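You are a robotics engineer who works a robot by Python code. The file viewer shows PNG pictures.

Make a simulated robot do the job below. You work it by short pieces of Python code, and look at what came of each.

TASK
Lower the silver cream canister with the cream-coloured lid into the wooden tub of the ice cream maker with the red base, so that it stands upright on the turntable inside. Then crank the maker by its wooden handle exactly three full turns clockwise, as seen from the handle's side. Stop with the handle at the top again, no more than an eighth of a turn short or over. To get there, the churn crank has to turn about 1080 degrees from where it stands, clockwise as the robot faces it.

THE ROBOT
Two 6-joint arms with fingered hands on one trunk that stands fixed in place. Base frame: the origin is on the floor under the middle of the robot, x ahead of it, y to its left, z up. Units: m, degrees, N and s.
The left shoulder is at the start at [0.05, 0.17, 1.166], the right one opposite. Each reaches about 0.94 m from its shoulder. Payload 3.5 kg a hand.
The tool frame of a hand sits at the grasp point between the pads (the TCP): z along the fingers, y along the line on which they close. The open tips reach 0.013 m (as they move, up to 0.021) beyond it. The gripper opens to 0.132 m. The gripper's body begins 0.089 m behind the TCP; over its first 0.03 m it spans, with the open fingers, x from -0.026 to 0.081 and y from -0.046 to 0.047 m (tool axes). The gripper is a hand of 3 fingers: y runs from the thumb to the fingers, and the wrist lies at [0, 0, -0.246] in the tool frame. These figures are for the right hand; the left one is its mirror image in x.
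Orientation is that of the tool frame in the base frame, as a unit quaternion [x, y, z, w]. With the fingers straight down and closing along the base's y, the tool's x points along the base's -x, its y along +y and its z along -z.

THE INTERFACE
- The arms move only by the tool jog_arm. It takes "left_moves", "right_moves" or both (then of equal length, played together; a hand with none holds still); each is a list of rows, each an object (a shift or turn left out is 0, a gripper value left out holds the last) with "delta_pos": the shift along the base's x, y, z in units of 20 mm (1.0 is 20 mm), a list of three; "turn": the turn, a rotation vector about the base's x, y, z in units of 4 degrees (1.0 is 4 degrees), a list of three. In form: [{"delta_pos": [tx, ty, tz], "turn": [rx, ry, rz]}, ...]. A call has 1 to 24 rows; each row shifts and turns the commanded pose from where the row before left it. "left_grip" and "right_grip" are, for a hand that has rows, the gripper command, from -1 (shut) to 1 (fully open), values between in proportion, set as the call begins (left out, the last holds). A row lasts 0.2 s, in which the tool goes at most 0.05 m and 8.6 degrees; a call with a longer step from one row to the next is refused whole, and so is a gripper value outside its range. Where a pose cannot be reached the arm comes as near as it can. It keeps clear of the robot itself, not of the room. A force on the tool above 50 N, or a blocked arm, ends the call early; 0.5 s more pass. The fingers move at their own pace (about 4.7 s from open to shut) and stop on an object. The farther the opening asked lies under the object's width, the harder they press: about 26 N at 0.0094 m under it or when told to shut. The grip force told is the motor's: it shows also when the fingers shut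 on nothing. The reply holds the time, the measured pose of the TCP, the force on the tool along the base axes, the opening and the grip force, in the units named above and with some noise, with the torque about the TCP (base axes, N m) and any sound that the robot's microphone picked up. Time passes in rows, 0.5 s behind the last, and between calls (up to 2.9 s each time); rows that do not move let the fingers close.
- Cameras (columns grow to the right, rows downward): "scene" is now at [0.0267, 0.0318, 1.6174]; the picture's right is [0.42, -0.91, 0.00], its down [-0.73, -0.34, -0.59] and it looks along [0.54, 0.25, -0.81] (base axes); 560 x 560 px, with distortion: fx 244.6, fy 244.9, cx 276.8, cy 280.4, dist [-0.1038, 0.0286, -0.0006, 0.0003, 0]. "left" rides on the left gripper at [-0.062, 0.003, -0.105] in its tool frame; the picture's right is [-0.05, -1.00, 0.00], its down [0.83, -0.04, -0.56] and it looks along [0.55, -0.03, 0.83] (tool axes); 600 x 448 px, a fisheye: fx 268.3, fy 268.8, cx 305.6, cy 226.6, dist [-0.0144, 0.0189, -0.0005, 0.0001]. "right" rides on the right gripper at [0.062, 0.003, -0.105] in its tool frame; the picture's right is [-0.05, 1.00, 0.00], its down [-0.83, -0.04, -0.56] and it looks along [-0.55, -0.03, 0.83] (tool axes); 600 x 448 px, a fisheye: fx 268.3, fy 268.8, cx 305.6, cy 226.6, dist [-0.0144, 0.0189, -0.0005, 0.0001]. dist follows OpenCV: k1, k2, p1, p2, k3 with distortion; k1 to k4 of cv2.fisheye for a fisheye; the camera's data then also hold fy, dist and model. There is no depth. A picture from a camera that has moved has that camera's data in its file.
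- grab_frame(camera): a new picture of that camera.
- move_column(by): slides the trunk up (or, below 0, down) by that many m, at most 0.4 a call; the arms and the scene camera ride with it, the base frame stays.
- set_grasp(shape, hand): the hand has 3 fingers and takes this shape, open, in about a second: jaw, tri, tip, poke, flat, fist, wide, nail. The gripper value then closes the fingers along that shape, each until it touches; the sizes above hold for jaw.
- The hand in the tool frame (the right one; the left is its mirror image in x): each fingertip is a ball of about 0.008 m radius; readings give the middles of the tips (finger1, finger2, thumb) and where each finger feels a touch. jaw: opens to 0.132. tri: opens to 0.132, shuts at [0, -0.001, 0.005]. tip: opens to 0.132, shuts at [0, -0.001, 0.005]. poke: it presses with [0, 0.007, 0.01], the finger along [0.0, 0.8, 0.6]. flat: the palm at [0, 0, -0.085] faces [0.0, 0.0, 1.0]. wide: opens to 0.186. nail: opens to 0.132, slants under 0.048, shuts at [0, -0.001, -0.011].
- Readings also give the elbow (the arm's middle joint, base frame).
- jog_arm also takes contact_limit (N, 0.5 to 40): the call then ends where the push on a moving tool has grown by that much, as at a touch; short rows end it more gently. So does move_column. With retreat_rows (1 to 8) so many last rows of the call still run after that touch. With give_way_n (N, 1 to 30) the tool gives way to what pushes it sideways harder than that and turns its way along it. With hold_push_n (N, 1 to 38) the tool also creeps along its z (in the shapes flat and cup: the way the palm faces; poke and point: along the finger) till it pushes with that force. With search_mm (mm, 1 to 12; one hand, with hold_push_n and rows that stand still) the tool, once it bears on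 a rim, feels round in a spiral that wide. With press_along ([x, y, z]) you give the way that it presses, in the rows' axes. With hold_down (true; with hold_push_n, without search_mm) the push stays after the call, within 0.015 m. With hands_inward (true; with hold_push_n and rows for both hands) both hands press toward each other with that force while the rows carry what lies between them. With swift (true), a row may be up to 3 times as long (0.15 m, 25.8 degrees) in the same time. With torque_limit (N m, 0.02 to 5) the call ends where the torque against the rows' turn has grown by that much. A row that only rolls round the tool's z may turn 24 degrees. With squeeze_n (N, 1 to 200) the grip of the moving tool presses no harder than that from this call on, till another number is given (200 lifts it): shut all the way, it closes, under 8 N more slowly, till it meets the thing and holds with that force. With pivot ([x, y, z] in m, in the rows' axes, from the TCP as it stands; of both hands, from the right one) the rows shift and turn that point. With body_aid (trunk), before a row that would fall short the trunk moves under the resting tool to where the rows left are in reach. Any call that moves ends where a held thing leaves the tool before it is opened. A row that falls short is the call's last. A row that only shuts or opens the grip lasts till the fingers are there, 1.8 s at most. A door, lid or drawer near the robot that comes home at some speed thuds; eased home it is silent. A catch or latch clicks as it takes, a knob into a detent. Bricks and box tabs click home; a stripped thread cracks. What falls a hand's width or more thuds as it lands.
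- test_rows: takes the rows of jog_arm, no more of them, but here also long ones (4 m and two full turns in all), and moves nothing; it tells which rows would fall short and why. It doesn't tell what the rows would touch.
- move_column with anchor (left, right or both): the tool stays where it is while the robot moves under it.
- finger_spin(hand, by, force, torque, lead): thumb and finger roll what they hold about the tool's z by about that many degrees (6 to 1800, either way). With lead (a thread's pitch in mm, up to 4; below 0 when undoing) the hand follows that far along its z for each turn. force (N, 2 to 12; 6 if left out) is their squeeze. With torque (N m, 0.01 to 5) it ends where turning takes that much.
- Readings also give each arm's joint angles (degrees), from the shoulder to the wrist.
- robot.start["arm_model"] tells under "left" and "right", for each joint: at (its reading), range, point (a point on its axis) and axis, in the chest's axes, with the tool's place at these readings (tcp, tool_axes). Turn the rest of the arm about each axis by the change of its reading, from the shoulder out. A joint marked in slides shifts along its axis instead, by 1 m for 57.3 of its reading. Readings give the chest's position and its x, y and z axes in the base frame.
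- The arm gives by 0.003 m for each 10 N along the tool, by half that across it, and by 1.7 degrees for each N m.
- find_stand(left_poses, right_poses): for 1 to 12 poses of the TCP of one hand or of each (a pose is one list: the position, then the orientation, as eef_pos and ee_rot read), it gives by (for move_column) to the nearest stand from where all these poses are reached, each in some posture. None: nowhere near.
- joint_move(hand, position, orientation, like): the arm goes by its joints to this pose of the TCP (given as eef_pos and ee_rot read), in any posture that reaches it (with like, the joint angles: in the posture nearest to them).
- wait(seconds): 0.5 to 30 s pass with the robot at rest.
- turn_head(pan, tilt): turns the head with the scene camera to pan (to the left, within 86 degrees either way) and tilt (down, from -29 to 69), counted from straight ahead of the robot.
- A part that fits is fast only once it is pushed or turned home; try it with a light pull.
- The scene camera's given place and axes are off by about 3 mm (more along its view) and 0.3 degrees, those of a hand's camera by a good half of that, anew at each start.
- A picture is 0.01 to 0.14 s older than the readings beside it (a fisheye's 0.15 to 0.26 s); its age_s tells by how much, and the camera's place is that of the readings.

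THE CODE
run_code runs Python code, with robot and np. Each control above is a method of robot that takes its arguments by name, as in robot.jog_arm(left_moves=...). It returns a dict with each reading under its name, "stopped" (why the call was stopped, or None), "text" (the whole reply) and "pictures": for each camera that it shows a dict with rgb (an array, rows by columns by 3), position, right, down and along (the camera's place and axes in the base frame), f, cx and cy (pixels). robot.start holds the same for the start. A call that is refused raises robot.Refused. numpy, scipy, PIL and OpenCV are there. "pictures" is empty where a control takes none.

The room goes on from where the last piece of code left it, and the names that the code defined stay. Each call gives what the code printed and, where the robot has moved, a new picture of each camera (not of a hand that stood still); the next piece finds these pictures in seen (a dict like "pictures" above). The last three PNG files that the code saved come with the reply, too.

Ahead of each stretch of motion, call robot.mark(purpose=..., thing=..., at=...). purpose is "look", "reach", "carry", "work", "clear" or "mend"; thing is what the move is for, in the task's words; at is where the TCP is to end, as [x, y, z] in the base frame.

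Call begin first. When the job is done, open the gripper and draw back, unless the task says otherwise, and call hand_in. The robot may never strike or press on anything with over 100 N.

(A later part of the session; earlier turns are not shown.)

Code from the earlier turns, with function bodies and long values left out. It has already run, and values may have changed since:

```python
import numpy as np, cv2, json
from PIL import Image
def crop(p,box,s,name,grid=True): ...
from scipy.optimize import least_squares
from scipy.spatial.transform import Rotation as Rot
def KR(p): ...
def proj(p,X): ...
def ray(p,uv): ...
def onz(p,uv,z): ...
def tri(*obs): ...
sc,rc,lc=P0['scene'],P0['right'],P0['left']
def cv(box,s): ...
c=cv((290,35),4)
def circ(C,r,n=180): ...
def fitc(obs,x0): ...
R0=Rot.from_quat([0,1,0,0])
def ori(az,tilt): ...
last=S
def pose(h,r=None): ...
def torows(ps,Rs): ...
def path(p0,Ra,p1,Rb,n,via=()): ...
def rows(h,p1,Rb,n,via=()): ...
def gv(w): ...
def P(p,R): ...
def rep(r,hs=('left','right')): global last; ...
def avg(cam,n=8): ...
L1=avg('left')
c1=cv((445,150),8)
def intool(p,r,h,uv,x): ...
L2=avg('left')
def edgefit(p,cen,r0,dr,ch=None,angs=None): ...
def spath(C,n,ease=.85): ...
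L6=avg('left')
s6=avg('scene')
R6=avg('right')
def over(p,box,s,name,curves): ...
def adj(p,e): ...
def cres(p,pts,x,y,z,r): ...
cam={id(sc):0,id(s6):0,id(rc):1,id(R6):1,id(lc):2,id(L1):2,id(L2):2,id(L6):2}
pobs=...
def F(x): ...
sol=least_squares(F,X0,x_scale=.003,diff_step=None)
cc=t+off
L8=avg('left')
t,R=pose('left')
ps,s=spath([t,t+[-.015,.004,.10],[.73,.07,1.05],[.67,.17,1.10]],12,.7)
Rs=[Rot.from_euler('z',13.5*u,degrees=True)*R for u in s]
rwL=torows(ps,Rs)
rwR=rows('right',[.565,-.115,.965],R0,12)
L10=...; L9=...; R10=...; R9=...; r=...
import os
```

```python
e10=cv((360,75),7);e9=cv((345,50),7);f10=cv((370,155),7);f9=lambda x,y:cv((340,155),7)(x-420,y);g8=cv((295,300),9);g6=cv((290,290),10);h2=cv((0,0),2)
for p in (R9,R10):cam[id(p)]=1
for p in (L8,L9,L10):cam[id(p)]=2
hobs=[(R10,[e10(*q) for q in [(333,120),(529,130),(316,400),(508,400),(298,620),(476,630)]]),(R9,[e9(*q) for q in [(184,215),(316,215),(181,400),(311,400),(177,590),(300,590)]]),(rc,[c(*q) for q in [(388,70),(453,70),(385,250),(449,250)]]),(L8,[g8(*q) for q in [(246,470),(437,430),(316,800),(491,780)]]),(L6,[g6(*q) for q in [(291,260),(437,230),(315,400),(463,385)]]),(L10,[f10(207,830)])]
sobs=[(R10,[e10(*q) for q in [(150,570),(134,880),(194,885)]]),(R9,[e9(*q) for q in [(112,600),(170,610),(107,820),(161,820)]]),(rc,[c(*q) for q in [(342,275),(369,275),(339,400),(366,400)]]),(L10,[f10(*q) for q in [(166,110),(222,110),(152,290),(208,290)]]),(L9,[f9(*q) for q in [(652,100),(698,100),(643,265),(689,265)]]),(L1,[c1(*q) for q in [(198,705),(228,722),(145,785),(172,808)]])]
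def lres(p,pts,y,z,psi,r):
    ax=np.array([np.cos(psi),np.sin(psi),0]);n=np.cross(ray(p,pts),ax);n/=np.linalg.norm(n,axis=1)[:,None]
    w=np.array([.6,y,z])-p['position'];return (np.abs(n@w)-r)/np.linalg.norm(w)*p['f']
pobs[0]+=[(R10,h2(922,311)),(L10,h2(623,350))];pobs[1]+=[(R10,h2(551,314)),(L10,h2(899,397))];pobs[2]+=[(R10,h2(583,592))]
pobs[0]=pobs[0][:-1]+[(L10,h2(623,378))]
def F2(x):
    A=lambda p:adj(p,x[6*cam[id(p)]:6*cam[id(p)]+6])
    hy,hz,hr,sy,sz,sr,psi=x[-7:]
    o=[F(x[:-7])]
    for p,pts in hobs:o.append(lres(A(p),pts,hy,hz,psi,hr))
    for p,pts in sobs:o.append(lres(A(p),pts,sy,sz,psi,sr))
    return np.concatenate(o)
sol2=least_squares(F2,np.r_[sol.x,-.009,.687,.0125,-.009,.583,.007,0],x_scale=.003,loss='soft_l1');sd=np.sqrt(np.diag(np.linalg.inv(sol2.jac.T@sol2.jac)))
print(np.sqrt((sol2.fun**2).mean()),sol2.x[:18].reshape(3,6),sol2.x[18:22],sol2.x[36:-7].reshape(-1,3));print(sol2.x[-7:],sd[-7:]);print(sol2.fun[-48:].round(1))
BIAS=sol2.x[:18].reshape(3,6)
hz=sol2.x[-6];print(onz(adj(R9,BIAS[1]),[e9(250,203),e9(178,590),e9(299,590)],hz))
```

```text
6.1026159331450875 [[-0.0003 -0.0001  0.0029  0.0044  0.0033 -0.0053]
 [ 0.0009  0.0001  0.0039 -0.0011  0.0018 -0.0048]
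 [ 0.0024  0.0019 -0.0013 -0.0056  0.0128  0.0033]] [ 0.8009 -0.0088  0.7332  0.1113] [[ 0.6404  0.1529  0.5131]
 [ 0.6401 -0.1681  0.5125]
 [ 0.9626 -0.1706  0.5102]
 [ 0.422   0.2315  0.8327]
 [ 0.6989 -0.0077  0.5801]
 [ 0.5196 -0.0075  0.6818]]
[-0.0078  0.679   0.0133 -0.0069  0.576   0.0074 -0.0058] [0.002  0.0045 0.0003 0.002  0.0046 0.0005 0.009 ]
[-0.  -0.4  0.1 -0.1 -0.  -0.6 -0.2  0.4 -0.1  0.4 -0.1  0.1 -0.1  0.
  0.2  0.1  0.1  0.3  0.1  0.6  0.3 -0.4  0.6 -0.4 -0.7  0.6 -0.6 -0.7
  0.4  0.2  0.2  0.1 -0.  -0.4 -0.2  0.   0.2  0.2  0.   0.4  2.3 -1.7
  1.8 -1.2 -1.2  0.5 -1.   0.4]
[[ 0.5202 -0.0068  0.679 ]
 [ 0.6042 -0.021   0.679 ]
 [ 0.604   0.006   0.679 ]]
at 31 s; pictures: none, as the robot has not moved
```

```python
x=sol2.x;A=lambda p:adj(p,x[6*cam[id(p)]:6*cam[id(p)]+6])
print(np.where(abs(sol2.fun)>2.5)[0],sol2.fun[abs(sol2.fun)>2.5],len(sol2.fun))
for i,ob in enumerate(pobs): print(i,[(proj(A(p),x[36+3*i:39+3*i])[0]-uv).round(1).tolist() for p,uv in ob])
print(cc)
cc=np.array([.7979,-.0115,.9637])
sol2=least_squares(F2,np.r_[sol.x,-.009,.687,.0125,-.009,.583,.007,0],x_scale=.003);sd=np.sqrt(np.diag(np.linalg.inv(sol2.jac.T@sol2.jac)))
print(np.sqrt((sol2.fun**2).mean()),sol2.x[:18].reshape(3,6),sol2.x[18:26],sol2.x[36:-7].reshape(-1,3));print(sol2.x[-7:],sd[-7:])
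BIAS=sol2.x[:18].reshape(3,6)
```

```text
[ 16  79  82  83  85  86  87  93  94  95  96  97  99 100 101 102 103 157
 159 160] [  3.1965   6.6737  -3.0363  -3.0494   3.5242   5.6185   3.3464 -11.1075
 -20.2666 -25.6576  17.4497  17.0268 -17.3017  -6.6721  -7.9085  -5.5421
  -3.3048  81.4888  -7.539    7.0952] 247
0 [[0.1, -0.4], [-0.2, 0.5], [0.3, -0.8], [0.2, -0.2]]
1 [[0.6, -0.0], [0.0, 0.5], [0.2, -0.3], [-0.0, 0.2]]
2 [[0.9, -0.2], [-0.1, 0.7], [0.1, 0.2], [0.5, -0.5]]
3 [[0.3, -0.3], [-0.1, 0.1]]
4 [[-0.0, 0.0], [-0.0, 0.0]]
5 [[0.1, 0.1], [0.5, -0.2], [0.4, -0.4]]
[ 0.8009 -0.0112  0.8241]
0.5338705125588783 [[-0.0003  0.0001  0.0032  0.0022  0.0003 -0.0018]
 [-0.0007  0.0009  0.0013  0.0045 -0.0003 -0.0028]
 [ 0.0012  0.0007  0.0001 -0.0042  0.0055  0.0028]] [ 0.8024 -0.0096  0.7368  0.1116  0.6605  0.0741  0.6307  0.0698] [[ 0.6411  0.1504  0.5188]
 [ 0.6416 -0.169   0.5171]
 [ 0.96   -0.1705  0.5201]
 [ 0.4234  0.2299  0.833 ]
 [ 0.7007 -0.0089  0.5842]
 [ 0.5213 -0.0094  0.6842]]
[-0.009   0.6819  0.0133 -0.0082  0.5797  0.0074 -0.0013] [0.0013 0.0031 0.0003 0.0014 0.0033 0.0004 0.008 ]
at 31 s; pictures: none, as the robot has not moved
```

```python
t,R=pose('right')
tg=np.array([.555,-.009,.684])
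ps,s=spath([t,[.56,-.04,.79],[.555,-.008,.77],tg],10,.85)
Rs=[Rot.from_rotvec((R0*R.inv()).as_rotvec()*u)*R for u in s];print(ps)
rw=torows(ps,Rs)
pts=[np.array([.555,-.009-.102*np.sin(q),.582+.102*np.cos(q)]) for q in np.arange(13)*np.pi/6]
tx=robot.test_rows(right_moves=rw+torows(pts,[R0]*13))['text'];print(tx)
if tx.startswith('every'):
    robot.mark(purpose='reach',thing='wooden handle of the churn crank',at=tg.tolist())
    r=robot.jog_arm(right_moves=rw);rep(r,['right'])
    R11=avg('right');crop(R11,(220,110,400,310),5,'a.png');L11=avg('left');Image.fromarray(cv2.resize(L11['rgb'],None,fx=2,fy=2,interpolation=cv2.INTER_CUBIC)).save('b.png')
```

```text
[[ 0.5651 -0.116   0.818 ]
 [ 0.5646 -0.1091  0.8154]
 [ 0.5636 -0.0951  0.81  ]
 [ 0.5621 -0.076   0.8017]
 [ 0.5602 -0.0543  0.7899]
 [ 0.5582 -0.0339  0.773 ]
 [ 0.5565 -0.0194  0.7508]
 [ 0.5555 -0.0122  0.7271]
 [ 0.5551 -0.0096  0.7064]
 [ 0.555  -0.009   0.6914]
 [ 0.555  -0.009   0.684 ]]
every row is in reach
right fingertips at the last pose, as now bent (base frame): [[0.543, 0.026, 0.676], [0.567, 0.026, 0.676], [0.555, -0.046, 0.677]]
t 33.3 stopped None []
right [0.5551, -0.0073, 0.6805] [0.0, 1.0, 0.0, 0.0] F [-0.4, -0.5, 0.0] T [0.03, 0.01, 0.0] w 0.0552 g 0.1 q [-17.8, 80.6, 0.0, 6.7, 0.0, -80.6, -72.2]
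at 33 s; pictures: scene, right, a.png, b.png
```

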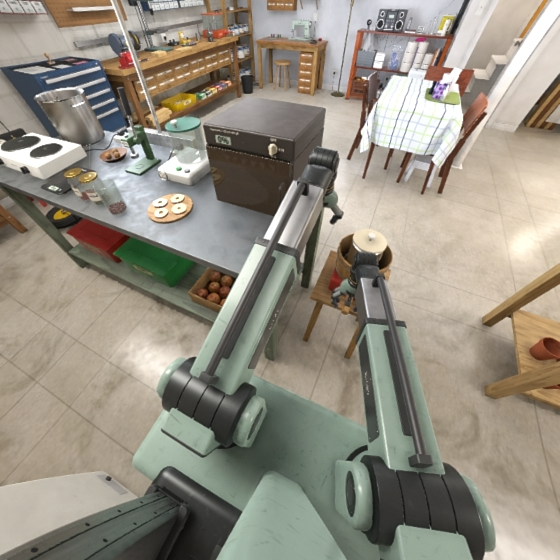

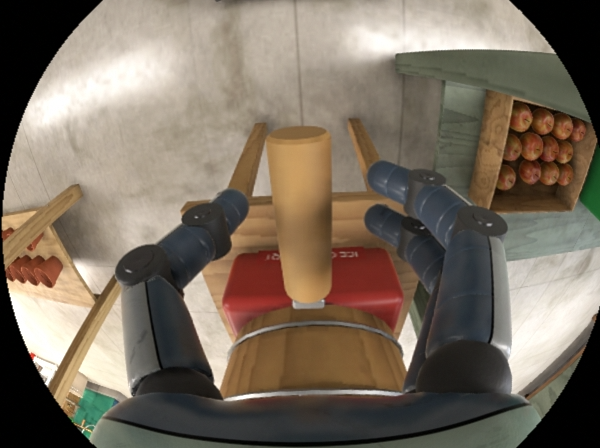

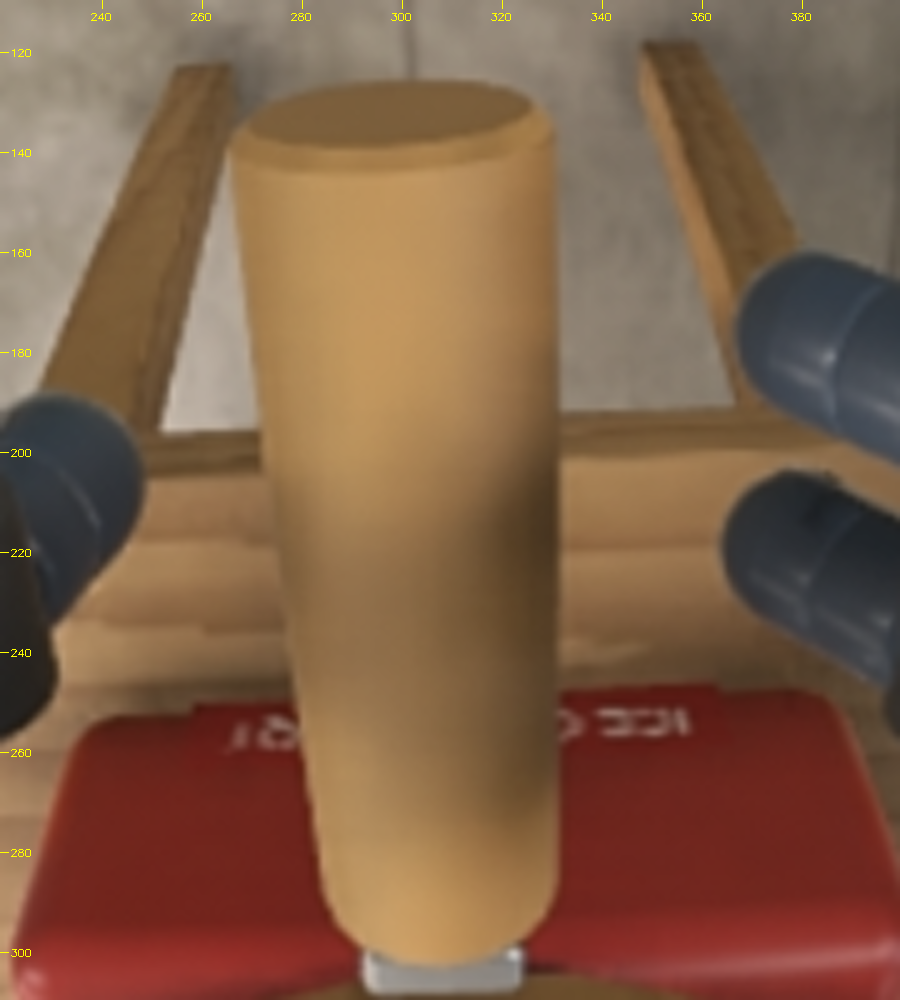

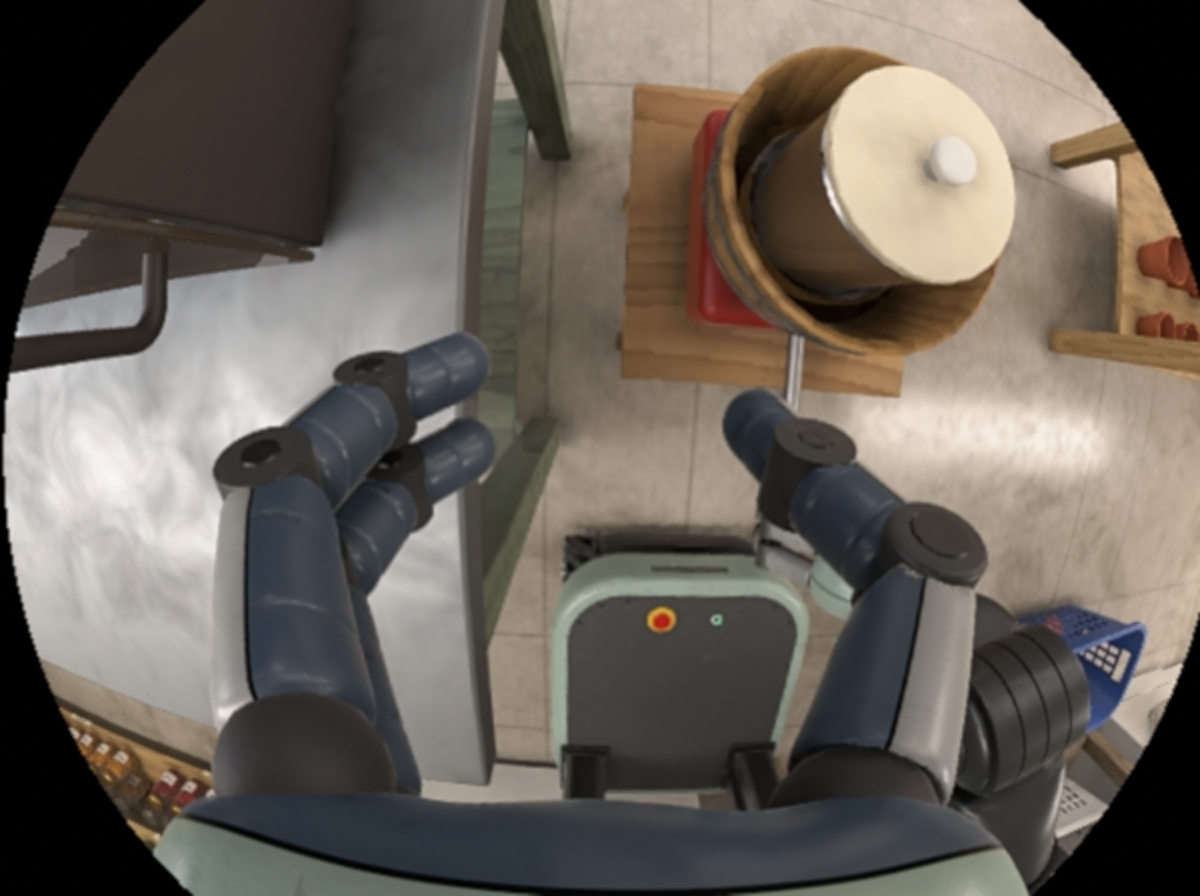

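```python
e11=cv((220,110),5);cam[id(R11)]=1
hobs.append((R11,[e11(*q) for q in [(235,200),(555,200),(257,400),(560,400),(283,600),(560,600),(309,800),(559,800)]]))
pobs[1].append((R11,np.array([181,208.5])))
pics=[sc,s6,rc,R6,lc,L1,L2,L6,R9,R10,L8,L9,L10,R11];pos0=[p['position'].copy() for p in pics]
def F3(x):
    n=3*len(pics);dl=x[-n:].reshape(-1,3)
    for p,p0,e_ in zip(pics,pos0,dl):p['position']=p0+e_
    o=F2(x[:-n])
    for p,p0 in zip(pics,pos0):p['position']=p0
    sg=np.array([[.002]*3 if any(p is q for q in (R9,R10,L9,L10)) else [.0008]*3 for p in pics])
    return np.r_[o,(dl/sg).ravel()]
sol3=least_squares(F3,np.r_[sol2.x,np.zeros(3*len(pics))],x_scale=.003,loss='soft_l1',max_nfev=15);n=3*len(pics);sd=np.sqrt(np.diag(np.linalg.inv(sol3.jac.T@sol3.jac)))
x=sol3.x[:-n];print(np.sqrt((sol3.fun**2).mean()),x[:18].reshape(3,6),x[-7:],sd[:-n][-7:],sol3.x[-n:].reshape(-1,3)[8:]);BIAS=x[:18].reshape(3,6)
print(R11['position'])
```

```text
0.43065590327952424 [[-0.0003 -0.      0.0017  0.0022  0.0003 -0.0018]
 [-0.0001  0.0011  0.0006  0.0042  0.0014 -0.0017]
 [ 0.0009  0.0002  0.0006 -0.0028  0.0036  0.0015]] [-0.0095  0.6827  0.013  -0.009   0.5811  0.0074 -0.0028] [0.0013 0.0032 0.0003 0.0016 0.0038 0.0005 0.0068] [[-0.     -0.0004 -0.0003]
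 [-0.0002  0.     -0.0005]
 [ 0.     -0.0001 -0.    ]
 [-0.     -0.0025  0.0004]
 [ 0.0001 -0.0004  0.    ]
 [-0.      0.0003  0.0003]]
[ 0.4947 -0.0048  0.7863]
at 33 s; pictures: none, as the robot has not moved
```

```python
robot.mark(purpose='reach',thing='wooden handle of the churn crank',at=[.555,-.009,.6845])
r=robot.jog_arm(right_moves=[dict(delta_pos=[0,-.04,.1])]*2+[{}]*7,right_grip=-1);rep(r,['right']);print(r['right_fingertips'],r.get('right_touch'))
R12=avg('right');crop(R12,(220,110,400,310),5,'a.png')
```

```text
t 35.8 stopped None []
right [0.5561, -0.0089, 0.6854] [0.0, 1.0, 0.001, 0.0] F [-0.2, -0.7, -0.5] T [0.05, -0.02, 0.03] w 0.0196 g 26.0 q [-17.5, 81.0, 0.0, 6.7, 0.1, -80.9, -72.5]
[[0.0122, 0.0166, 0.005], [-0.0127, 0.0173, 0.0047], [0.0003, -0.0175, 0.0053]] [[0.0113, 0.0126, 0.0037], [-0.0123, 0.0121, 0.0043], [0.0002, -0.0112, 0.0024]]
at 36 s; pictures: scene, right, a.png
```

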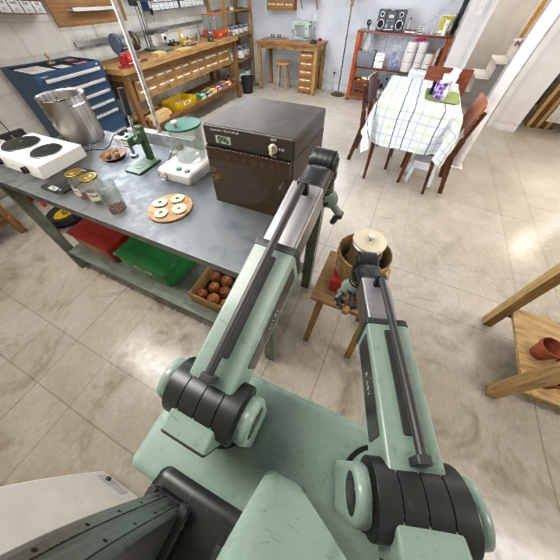

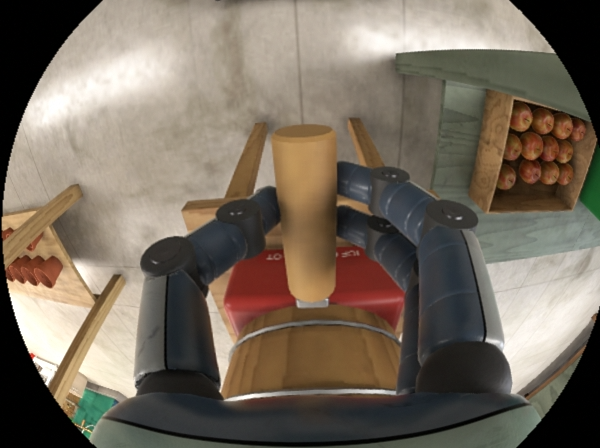

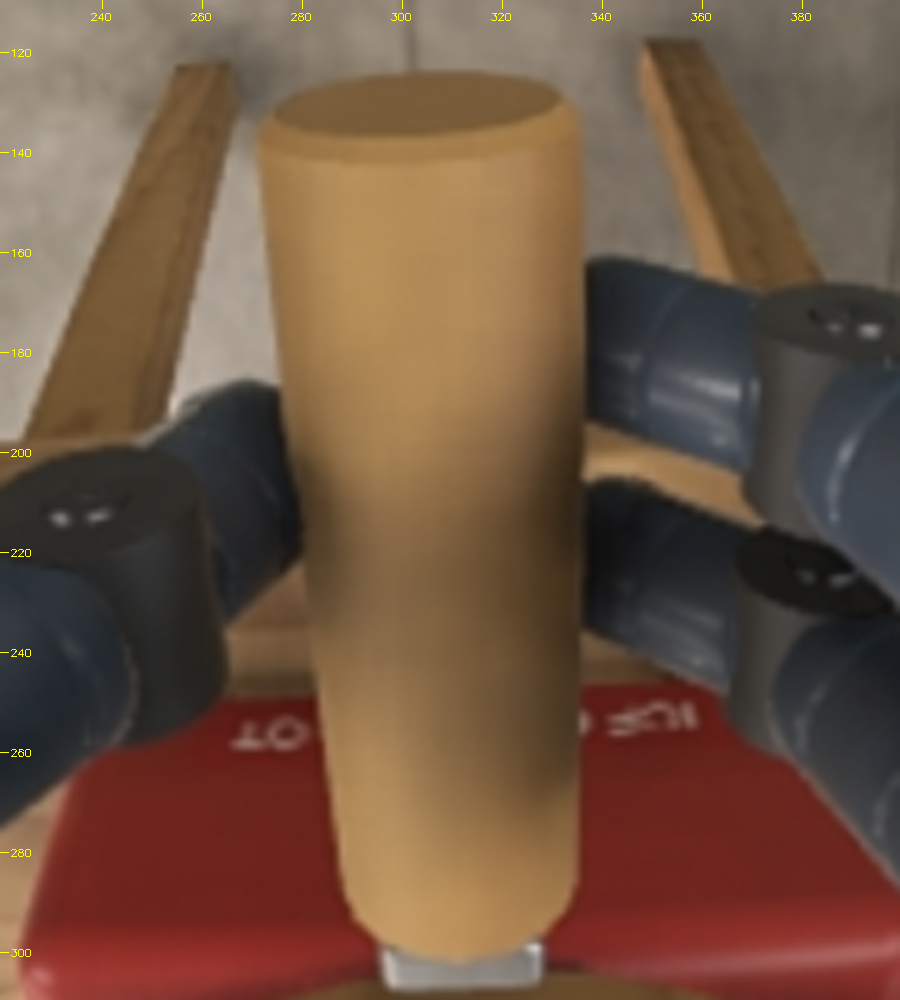

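```python
T0=pose('right')[0]
CR=dict(cy=0.,cz=-.101,r=.101)   # relative to commanded start
cmd=np.zeros(3);ang=0.
def cpt(a_): 
    q=np.radians(a_);return np.array([0,CR['cy']-CR['r']*np.sin(q),CR['cz']+CR['r']*np.cos(q)])
LOG=[]
def crank(angs):
    global cmd,ang
    e0=cmd-cpt(ang);ps=[cmd]+[cpt(a_)+e0*max(0,1-(i+1)/3) for i,a_ in enumerate(angs)]
    rw=[dict(delta_pos=((ps[i+1]-ps[i])/.02).tolist()) for i in range(len(angs))]
    r=robot.jog_arm(right_moves=rw);rep(r,['right']);print(r['right_fingertips'],r.get('right_touch'))
    cmd=ps[-1];ang=angs[-1]
    v=np.array(r['right_eef_pos'])-T0-[0,CR['cy'],CR['cz']];q=np.arctan2(-v[1],v[2]);f=np.array(r['right_contact_force'])
    er=np.array([0,-np.sin(q),np.cos(q)]);et=np.array([0,-np.cos(q),-np.sin(q)])
    print('angle',np.degrees(q)%360,'rad',np.hypot(v[1],v[2]),'Fr',f@er,'Ft',f@et,'err',np.array(r['right_eef_pos'])-T0-cmd);LOG.append((ang,r));return r
robot.mark(purpose='work',thing='wooden handle of the churn crank',at=T0.tolist())
r=crank([5,15,27,40,52,60])
R13=avg('right');crop(R13,(230,100,450,340),4,'a.png')
```

```text
t 37.6 stopped None []
right [0.5548, -0.0938, 0.6335] [-0.001, 1.0, -0.002, 0.0] F [-0.9, 13.7, -1.6] T [-0.34, -0.05, 0.01] w 0.0099 g 26.1 q [-8.6, 75.1, 0.0, 6.2, -0.3, -75.1, -81.4]
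[[0.0126, 0.0086, 0.0018], [-0.0121, 0.0088, 0.0023], [-0.0003, 0.002, -0.0049]] [[0.0122, 0.0239, -0.0181], [-0.0121, 0.0241, -0.0182], [0.0006, 0.0029, -0.0096]]
angle 59.95802677101966 rad 0.09807558309793521 Fr -12.660541602491286 Ft -5.4736355680285635 err [-0.0013  0.0026 -0.0014]
at 38 s; pictures: scene, right, a.png
```

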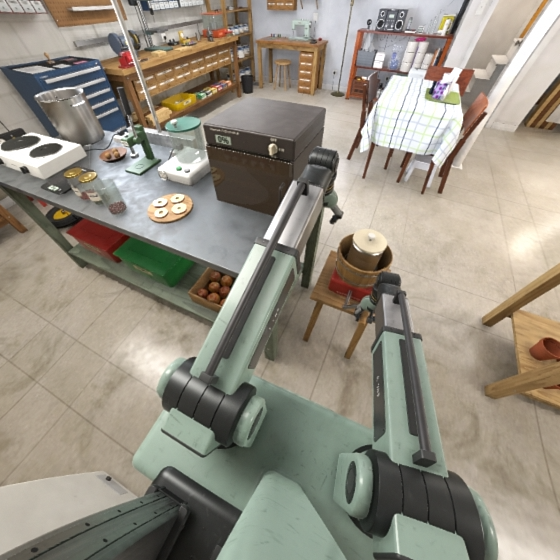

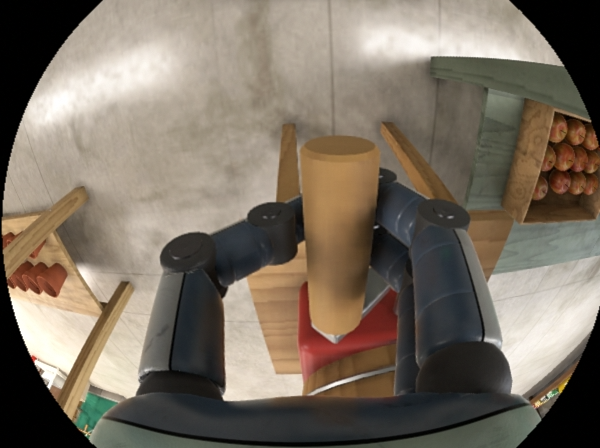

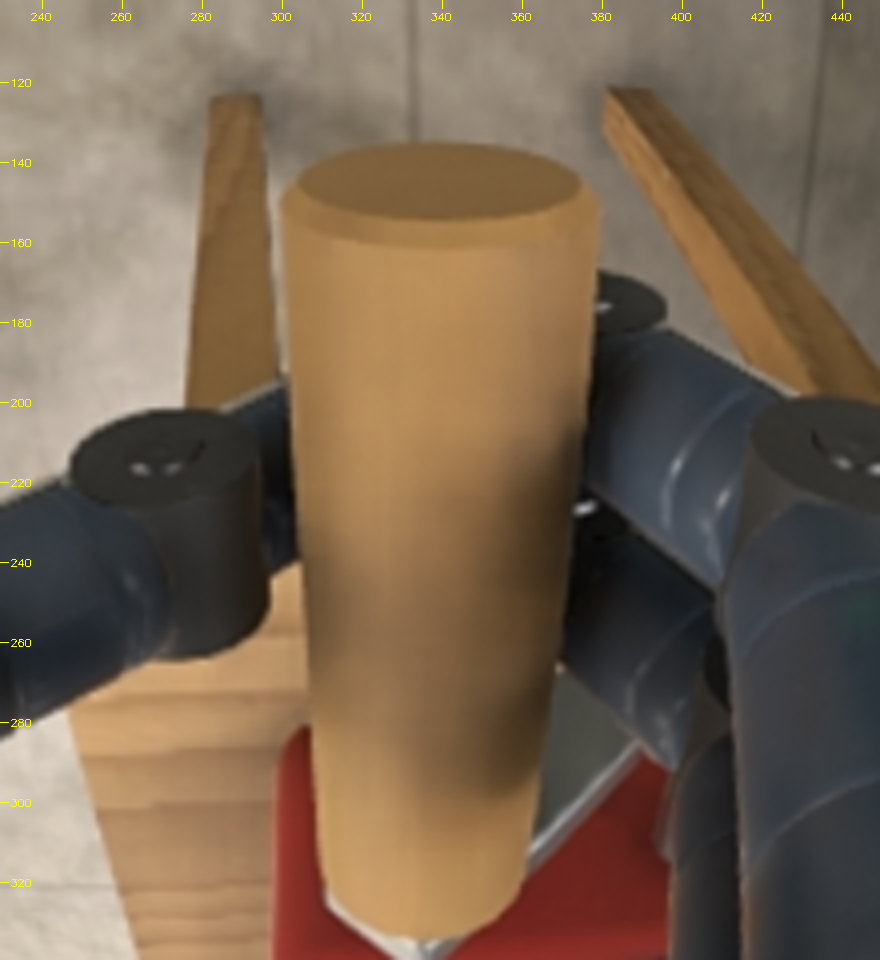

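```python
def hfit(p,pts):
    p=adj(p,BIAS[1]);t,R=pose('right')
    s_=least_squares(lambda x:lres(p,pts,x[0],x[1],0,.013),[t[1]+.01,t[2]+.02],x_scale=.01)
    # centre from both silhouette sides
    dd=ray(p,pts);an=np.arctan2(dd[:,1],-dd[:,2]);a0,a1_=an[0::2].mean(),an[1::2].mean();D=.013/np.sin((a1_-a0)/2);m_=(a0+a1_)/2
    H=p['position'][1:]+D*np.array([np.sin(m_),-np.cos(m_)])
    return H,H-t[1:]
e13=cv((230,100),4)
H,hrel=hfit(R13,[e13(*q) for q in [(283,260),(598,260),(296,500),(579,500),(309,700),(553,700),(321,870),(528,870)]])
print(H,hrel,'crank angle',np.degrees(np.arctan2(-(H[0]+.009),H[1]-.5815)),'rad',np.hypot(H[0]+.009,H[1]-.5815))
f=last['right_contact_force'];print('torque about handle',last['right_wrist_torque'][0]-(hrel[0]*f[2]-hrel[1]*f[1]))
Ra=adj(R13,BIAS[1])
for x_ in [.020,.022]:
    print('finger DIP,PIP',intool(Ra,last,'right',[(380,176),(444,212)],x_).round(4).tolist(),'thumb',intool(Ra,last,'right',[(271,214),(186,252)],x_-.011).round(4).tolist())
    print('pinch finger',intool(Ra,last,'right',[(388,175),(451,213)],x_).round(4).tolist(),'thumb',intool(Ra,last,'right',[(238,211),(165,256)],x_-.011).round(4).tolist())
    print('open finger',intool(Ra,last,'right',[(477,181),(497,224)],x_).round(4).tolist(),'thumb',intool(Ra,last,'right',[(148,218),(137,265)],x_-.011).round(4).tolist())
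s13=avg('scene');crop(s13,(315,220,415,335),8,'a.png');L13=avg('left');Image.fromarray(cv2.resize(L13['rgb'],None,fx=2,fy=2,interpolation=cv2.INTER_CUBIC)).save('b.png')
```

```text
[-0.0814  0.6543] [0.0124 0.0208] crank angle 44.855212196078604 rad 0.10266466960866844
torque about handle -0.03551794061264146
finger DIP,PIP [[0.02, 0.0284, -0.0137], [0.02, 0.0424, -0.0405]] thumb [[0.009, -0.0125, -0.0193], [0.009, -0.0389, -0.0404]]
pinch finger [[0.02, 0.0318, -0.0129], [0.02, 0.0445, -0.0412]] thumb [[0.009, -0.026, -0.0158], [0.009, -0.0464, -0.0424]]
open finger [[0.02, 0.0694, -0.0179], [0.02, 0.0582, -0.0482]] thumb [[0.009, -0.0681, -0.0166], [0.009, -0.056, -0.0471]]
finger DIP,PIP [[0.022, 0.0271, -0.0183], [0.022, 0.0404, -0.0438]] thumb [[0.011, -0.0119, -0.0227], [0.011, -0.0372, -0.043]]
pinch finger [[0.022, 0.0303, -0.0175], [0.022, 0.0424, -0.0444]] thumb [[0.011, -0.0248, -0.0193], [0.011, -0.0444, -0.0448]]
open finger [[0.022, 0.066, -0.0223], [0.022, 0.0554, -0.0511]] thumb [[0.011, -0.0653, -0.02], [0.011, -0.0536, -0.0494]]
at 38 s; pictures: a.png, b.png
```

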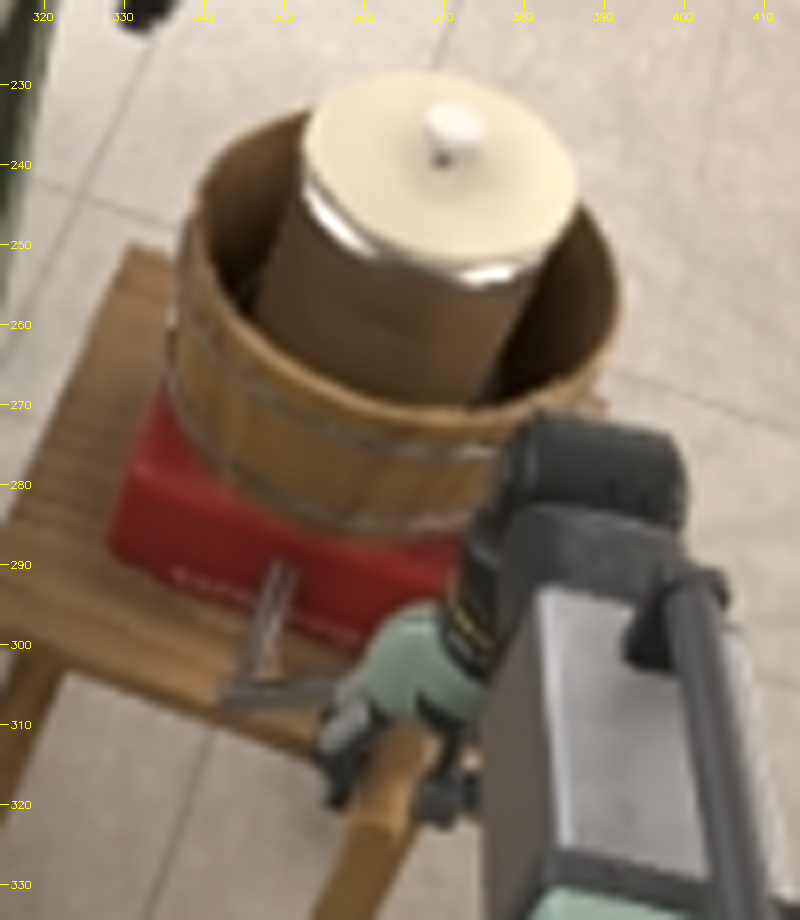

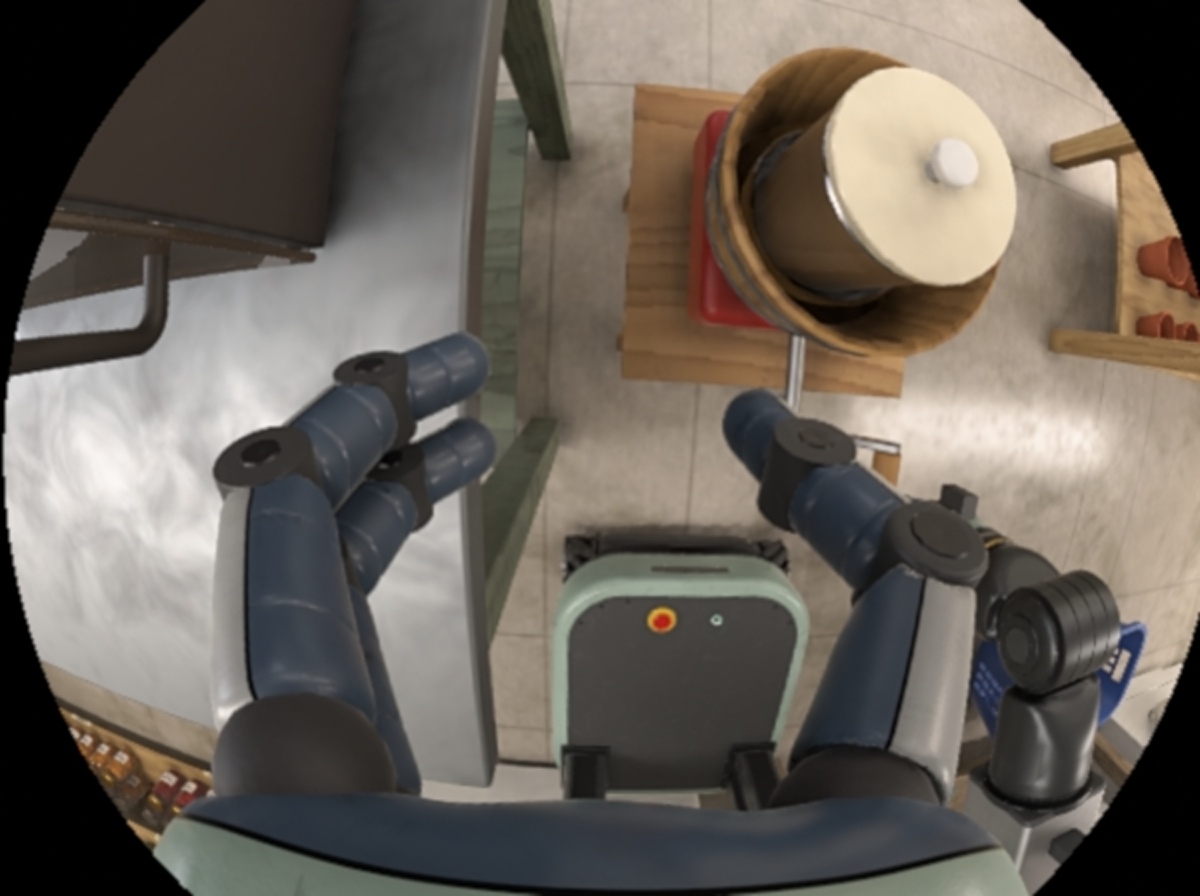

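```python
t,R=pose('right')
def boxpts(t):
    o=[]
    for x_,col in [(.028,(0,255,0)),(.048,(255,0,0))]:
        o.append((np.array([t+[x_,0,z] for z in np.arange(0,.26,.01)]),col))
    o.append((circ(t+[-.062,.003,.105],.003,20),(0,0,255)));o.append((circ(t+[0,0,.12],.003,20),(255,255,0)));o.append((circ(t+[0,0,.246],.003,20),(255,255,0)))
    return o
def gam(p): q=dict(p);q['rgb']=(255*(p['rgbf']/255)**.65).astype(np.uint8);return q
over(adj(gam(L13),BIAS[2]),(420,205,580,365),6,'a.png',boxpts(t))
over(adj(gam(L10),BIAS[2]),(470,255,600,415),6,'b.png',boxpts(np.array([0.5651,-0.116,0.818])))
over(adj(gam(s13),BIAS[0]),(335,260,415,335),11,'c.png',boxpts(t))
```

```text
at 38 s; pictures: a.png, b.png, c.png
```

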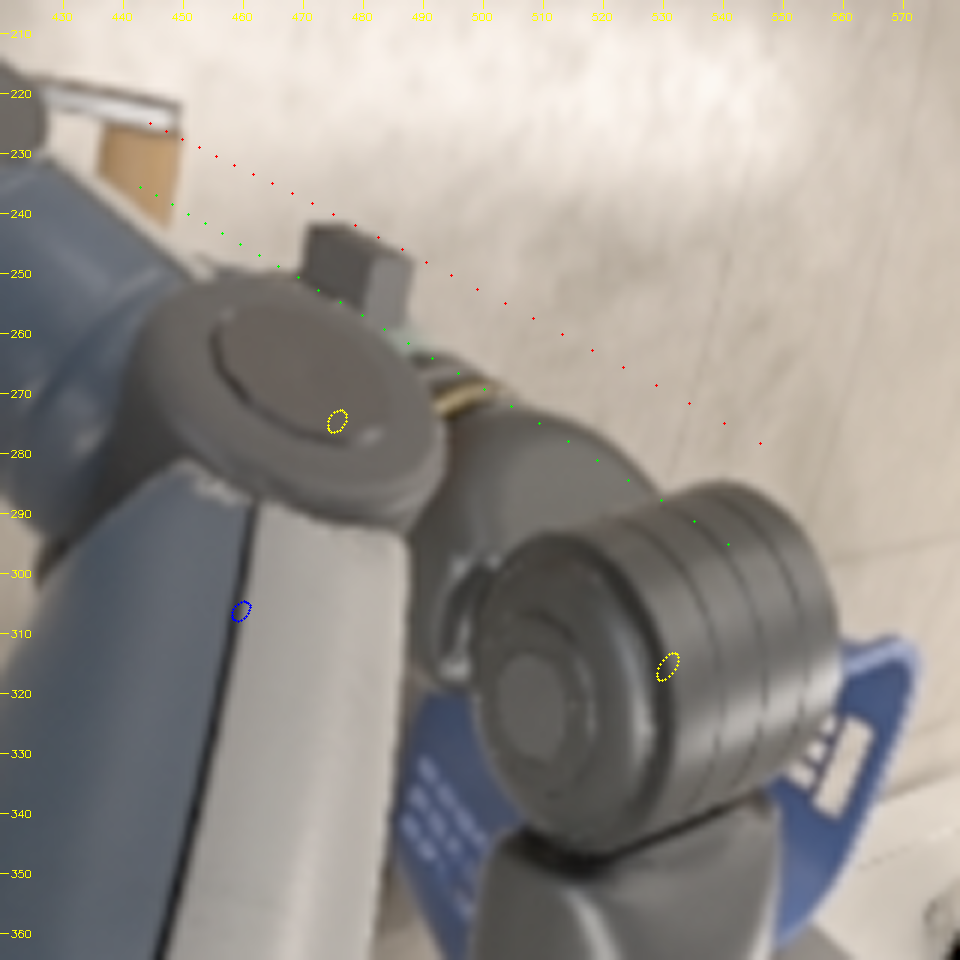

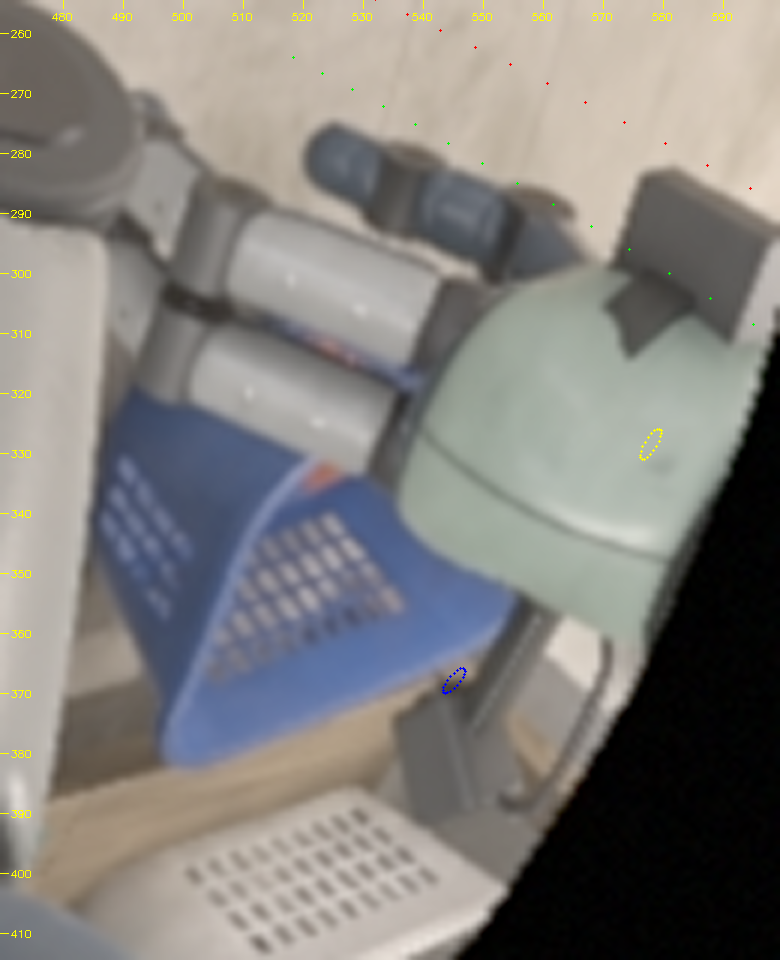

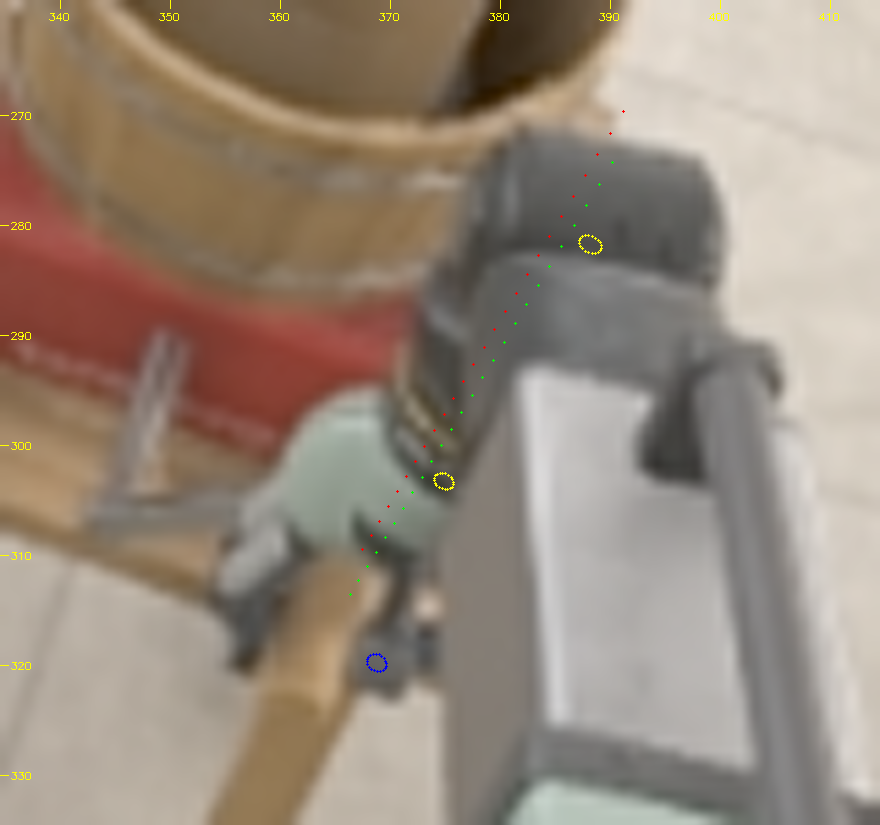

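```python
print('base knuckles',intool(Ra,last,'right',[(466,385)],.012),intool(Ra,last,'right',[(172,408)],0))
poly=np.array([(0,.002),(.02,.016),(.041,.040),(.030,.087)])
def gap(h):
    best=(.085-.013-h[1],np.array([0,-1.]))
    for sg in (1,-1):
        for (p_,q_),rad in zip(zip(poly[:-1],poly[1:]),(.008,.0085,.0095)):
            p_=p_*[sg,1];q_=q_*[sg,1];u=np.clip((h-p_)@(q_-p_)/((q_-p_)@(q_-p_)),0,1);v=h-p_-u*(q_-p_);g=np.linalg.norm(v)-rad-.013
            if g<best[0]:best=(g,v/np.linalg.norm(v))
    return best
HC=np.array([-.009,.5815]);RC=.102
def hs(a_,A_=.016,B_=.023,C_=.049):
    q=np.radians(a_);n=np.hypot(A_*np.cos(q),B_*np.sin(q));return np.array([A_*A_*np.cos(q)/n,C_+B_*B_*np.sin(q)/n])
def hp(a_,r_=RC): q=np.radians(a_);return HC+r_*np.array([-np.sin(q),np.cos(q)])
for dr in (-.003,0,.003):
    o=[]
    for a_ in range(0,360,20):
        T=hp(a_)-hs(a_);b_=a_+10
        while gap(hp(b_,RC+dr)-T)[0]>0:b_-=.1
        n=gap(hp(b_,RC+dr)-T)[1];q=np.radians(b_);o.append((round(b_-a_,1),int(np.degrees(np.arccos(n@[-np.cos(q),-np.sin(q)])))))
    print(dr,o)
def tcp(a_,x_=.546): return np.r_[x_,hp(a_)-hs(a_)]
cmdabs=T0+cmd
ps=[cmdabs,np.r_[.555,hp(45)-[.008,.030]],np.r_[.550,hp(45)-[.009,.047]],tcp(47),tcp(57)]+[tcp(a_) for a_ in (69,81,93,105,117,129,141,150)]
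print(np.array(ps))
print(robot.test_rows(right_moves=torows(ps+[tcp(a_) for a_ in range(170,380,20)],[R0]*30))['text'])
```

```text
base knuckles [[ 0.012   0.0305 -0.0885]] [[-0.     -0.0311 -0.088 ]]
-0.003 [(-0.3, 13), (0.7, 7), (-0.1, 26), (-2.1, 44), (-0.5, 10), (0.2, 10), (-0.2, 29), (-1.8, 28), (0.2, 6), (0.5, 13), (0.8, 20), (2.3, 1), (2.6, 21), (2.3, 41), (1.8, 46), (1.8, 3), (2.3, 3), (2.1, 23)]
0 [(0.1, 13), (0.4, 7), (-0.9, 25), (-1.1, 31), (-0.1, 10), (-0.1, 9), (-1.1, 28), (-0.9, 27), (0.4, 6), (0.1, 13), (1.4, 19), (2.2, 1), (1.9, 20), (1.4, 26), (1.4, 23), (1.9, 16), (2.2, 3), (1.4, 22)]
0.003 [(0.4, 12), (0.2, 7), (-1.7, 25), (-0.1, 30), (0.1, 9), (-0.4, 9), (-2.0, 28), (-0.1, 26), (0.6, 6), (-0.3, 12), (2.0, 19), (2.2, 1), (1.7, 6), (1.6, 43), (2.1, 22), (2.4, 16), (2.1, 3), (0.7, 21)]
[[ 0.5561 -0.0964  0.6349]
 [ 0.555  -0.0891  0.6236]
 [ 0.55   -0.0901  0.6066]
 [ 0.546  -0.0923  0.5828]
 [ 0.546  -0.1011  0.5671]
 [ 0.546  -0.1084  0.5468]
 [ 0.546  -0.1115  0.5256]
 [ 0.546  -0.1103  0.5042]
 [ 0.546  -0.1046  0.4835]
 [ 0.546  -0.0945  0.4645]
 [ 0.546  -0.0804  0.4483]
 [ 0.546  -0.0628  0.4358]
 [ 0.546  -0.0477  0.4295]]
every row is in reach
right fingertips at the last pose, as now bent (base frame): [[0.532, -0.035, 0.625], [0.556, -0.035, 0.625], [0.544, -0.042, 0.631]]
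at 38 s; pictures: scene
```

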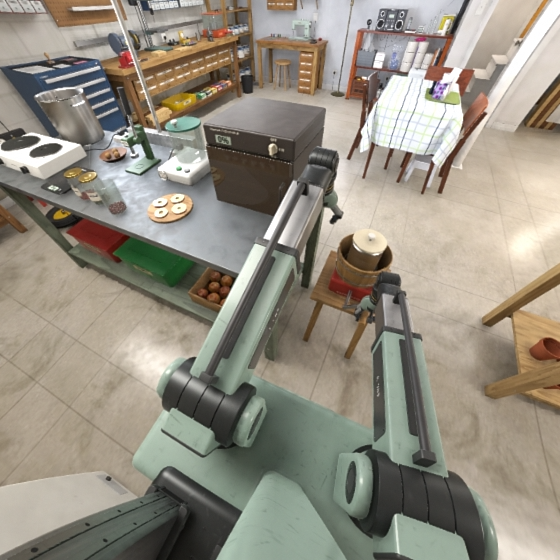

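```python
def run(ps):
    global cmdabs
    r=robot.jog_arm(right_moves=[dict(delta_pos=((ps[i+1]-ps[i])/.02).tolist()) for i in range(len(ps)-1)]);rep(r,['right']);print(r['right_fingertips'],r.get('right_touch'))
    cmdabs=ps[-1] if r['stopped'] is None else np.array(r['right_eef_pos'])
    print('err',np.array(r['right_eef_pos'])-ps[-1]);return r
robot.mark(purpose='work',thing='wooden handle of the churn crank',at=tcp(1080).tolist())
r=run(ps)
R14=avg('right');Image.fromarray(cv2.resize(R14['rgb'],None,fx=2,fy=2,interpolation=cv2.INTER_CUBIC)).save('a.png')
L14=avg('left');crop(L14,(290,10,560,330),3,'b.png')
```

```text
t 39.3 stopped stopped in row 4 (right hand): the held thing left the tool; the commanded pose is now the measured one []
right [0.544, -0.0951, 0.579] [0.0, 1.0, -0.001, 0.0] F [-0.4, 1.9, 0.4] T [-0.14, 0.0, -0.02] w 0.0 g 3.1 q [-8.8, 69.2, 0.0, 6.6, -0.2, -69.2, -81.1]
[[0.0123, 0.0057, 0.0053], [-0.0124, 0.0048, 0.0049], [0.0001, -0.0038, 0.004]] [[0.012, 0.0229, -0.0774], [-0.0117, 0.0235, -0.077], None]
err [-0.002  -0.0474  0.1495]
at 39 s; pictures: scene, right, a.png, b.png
```

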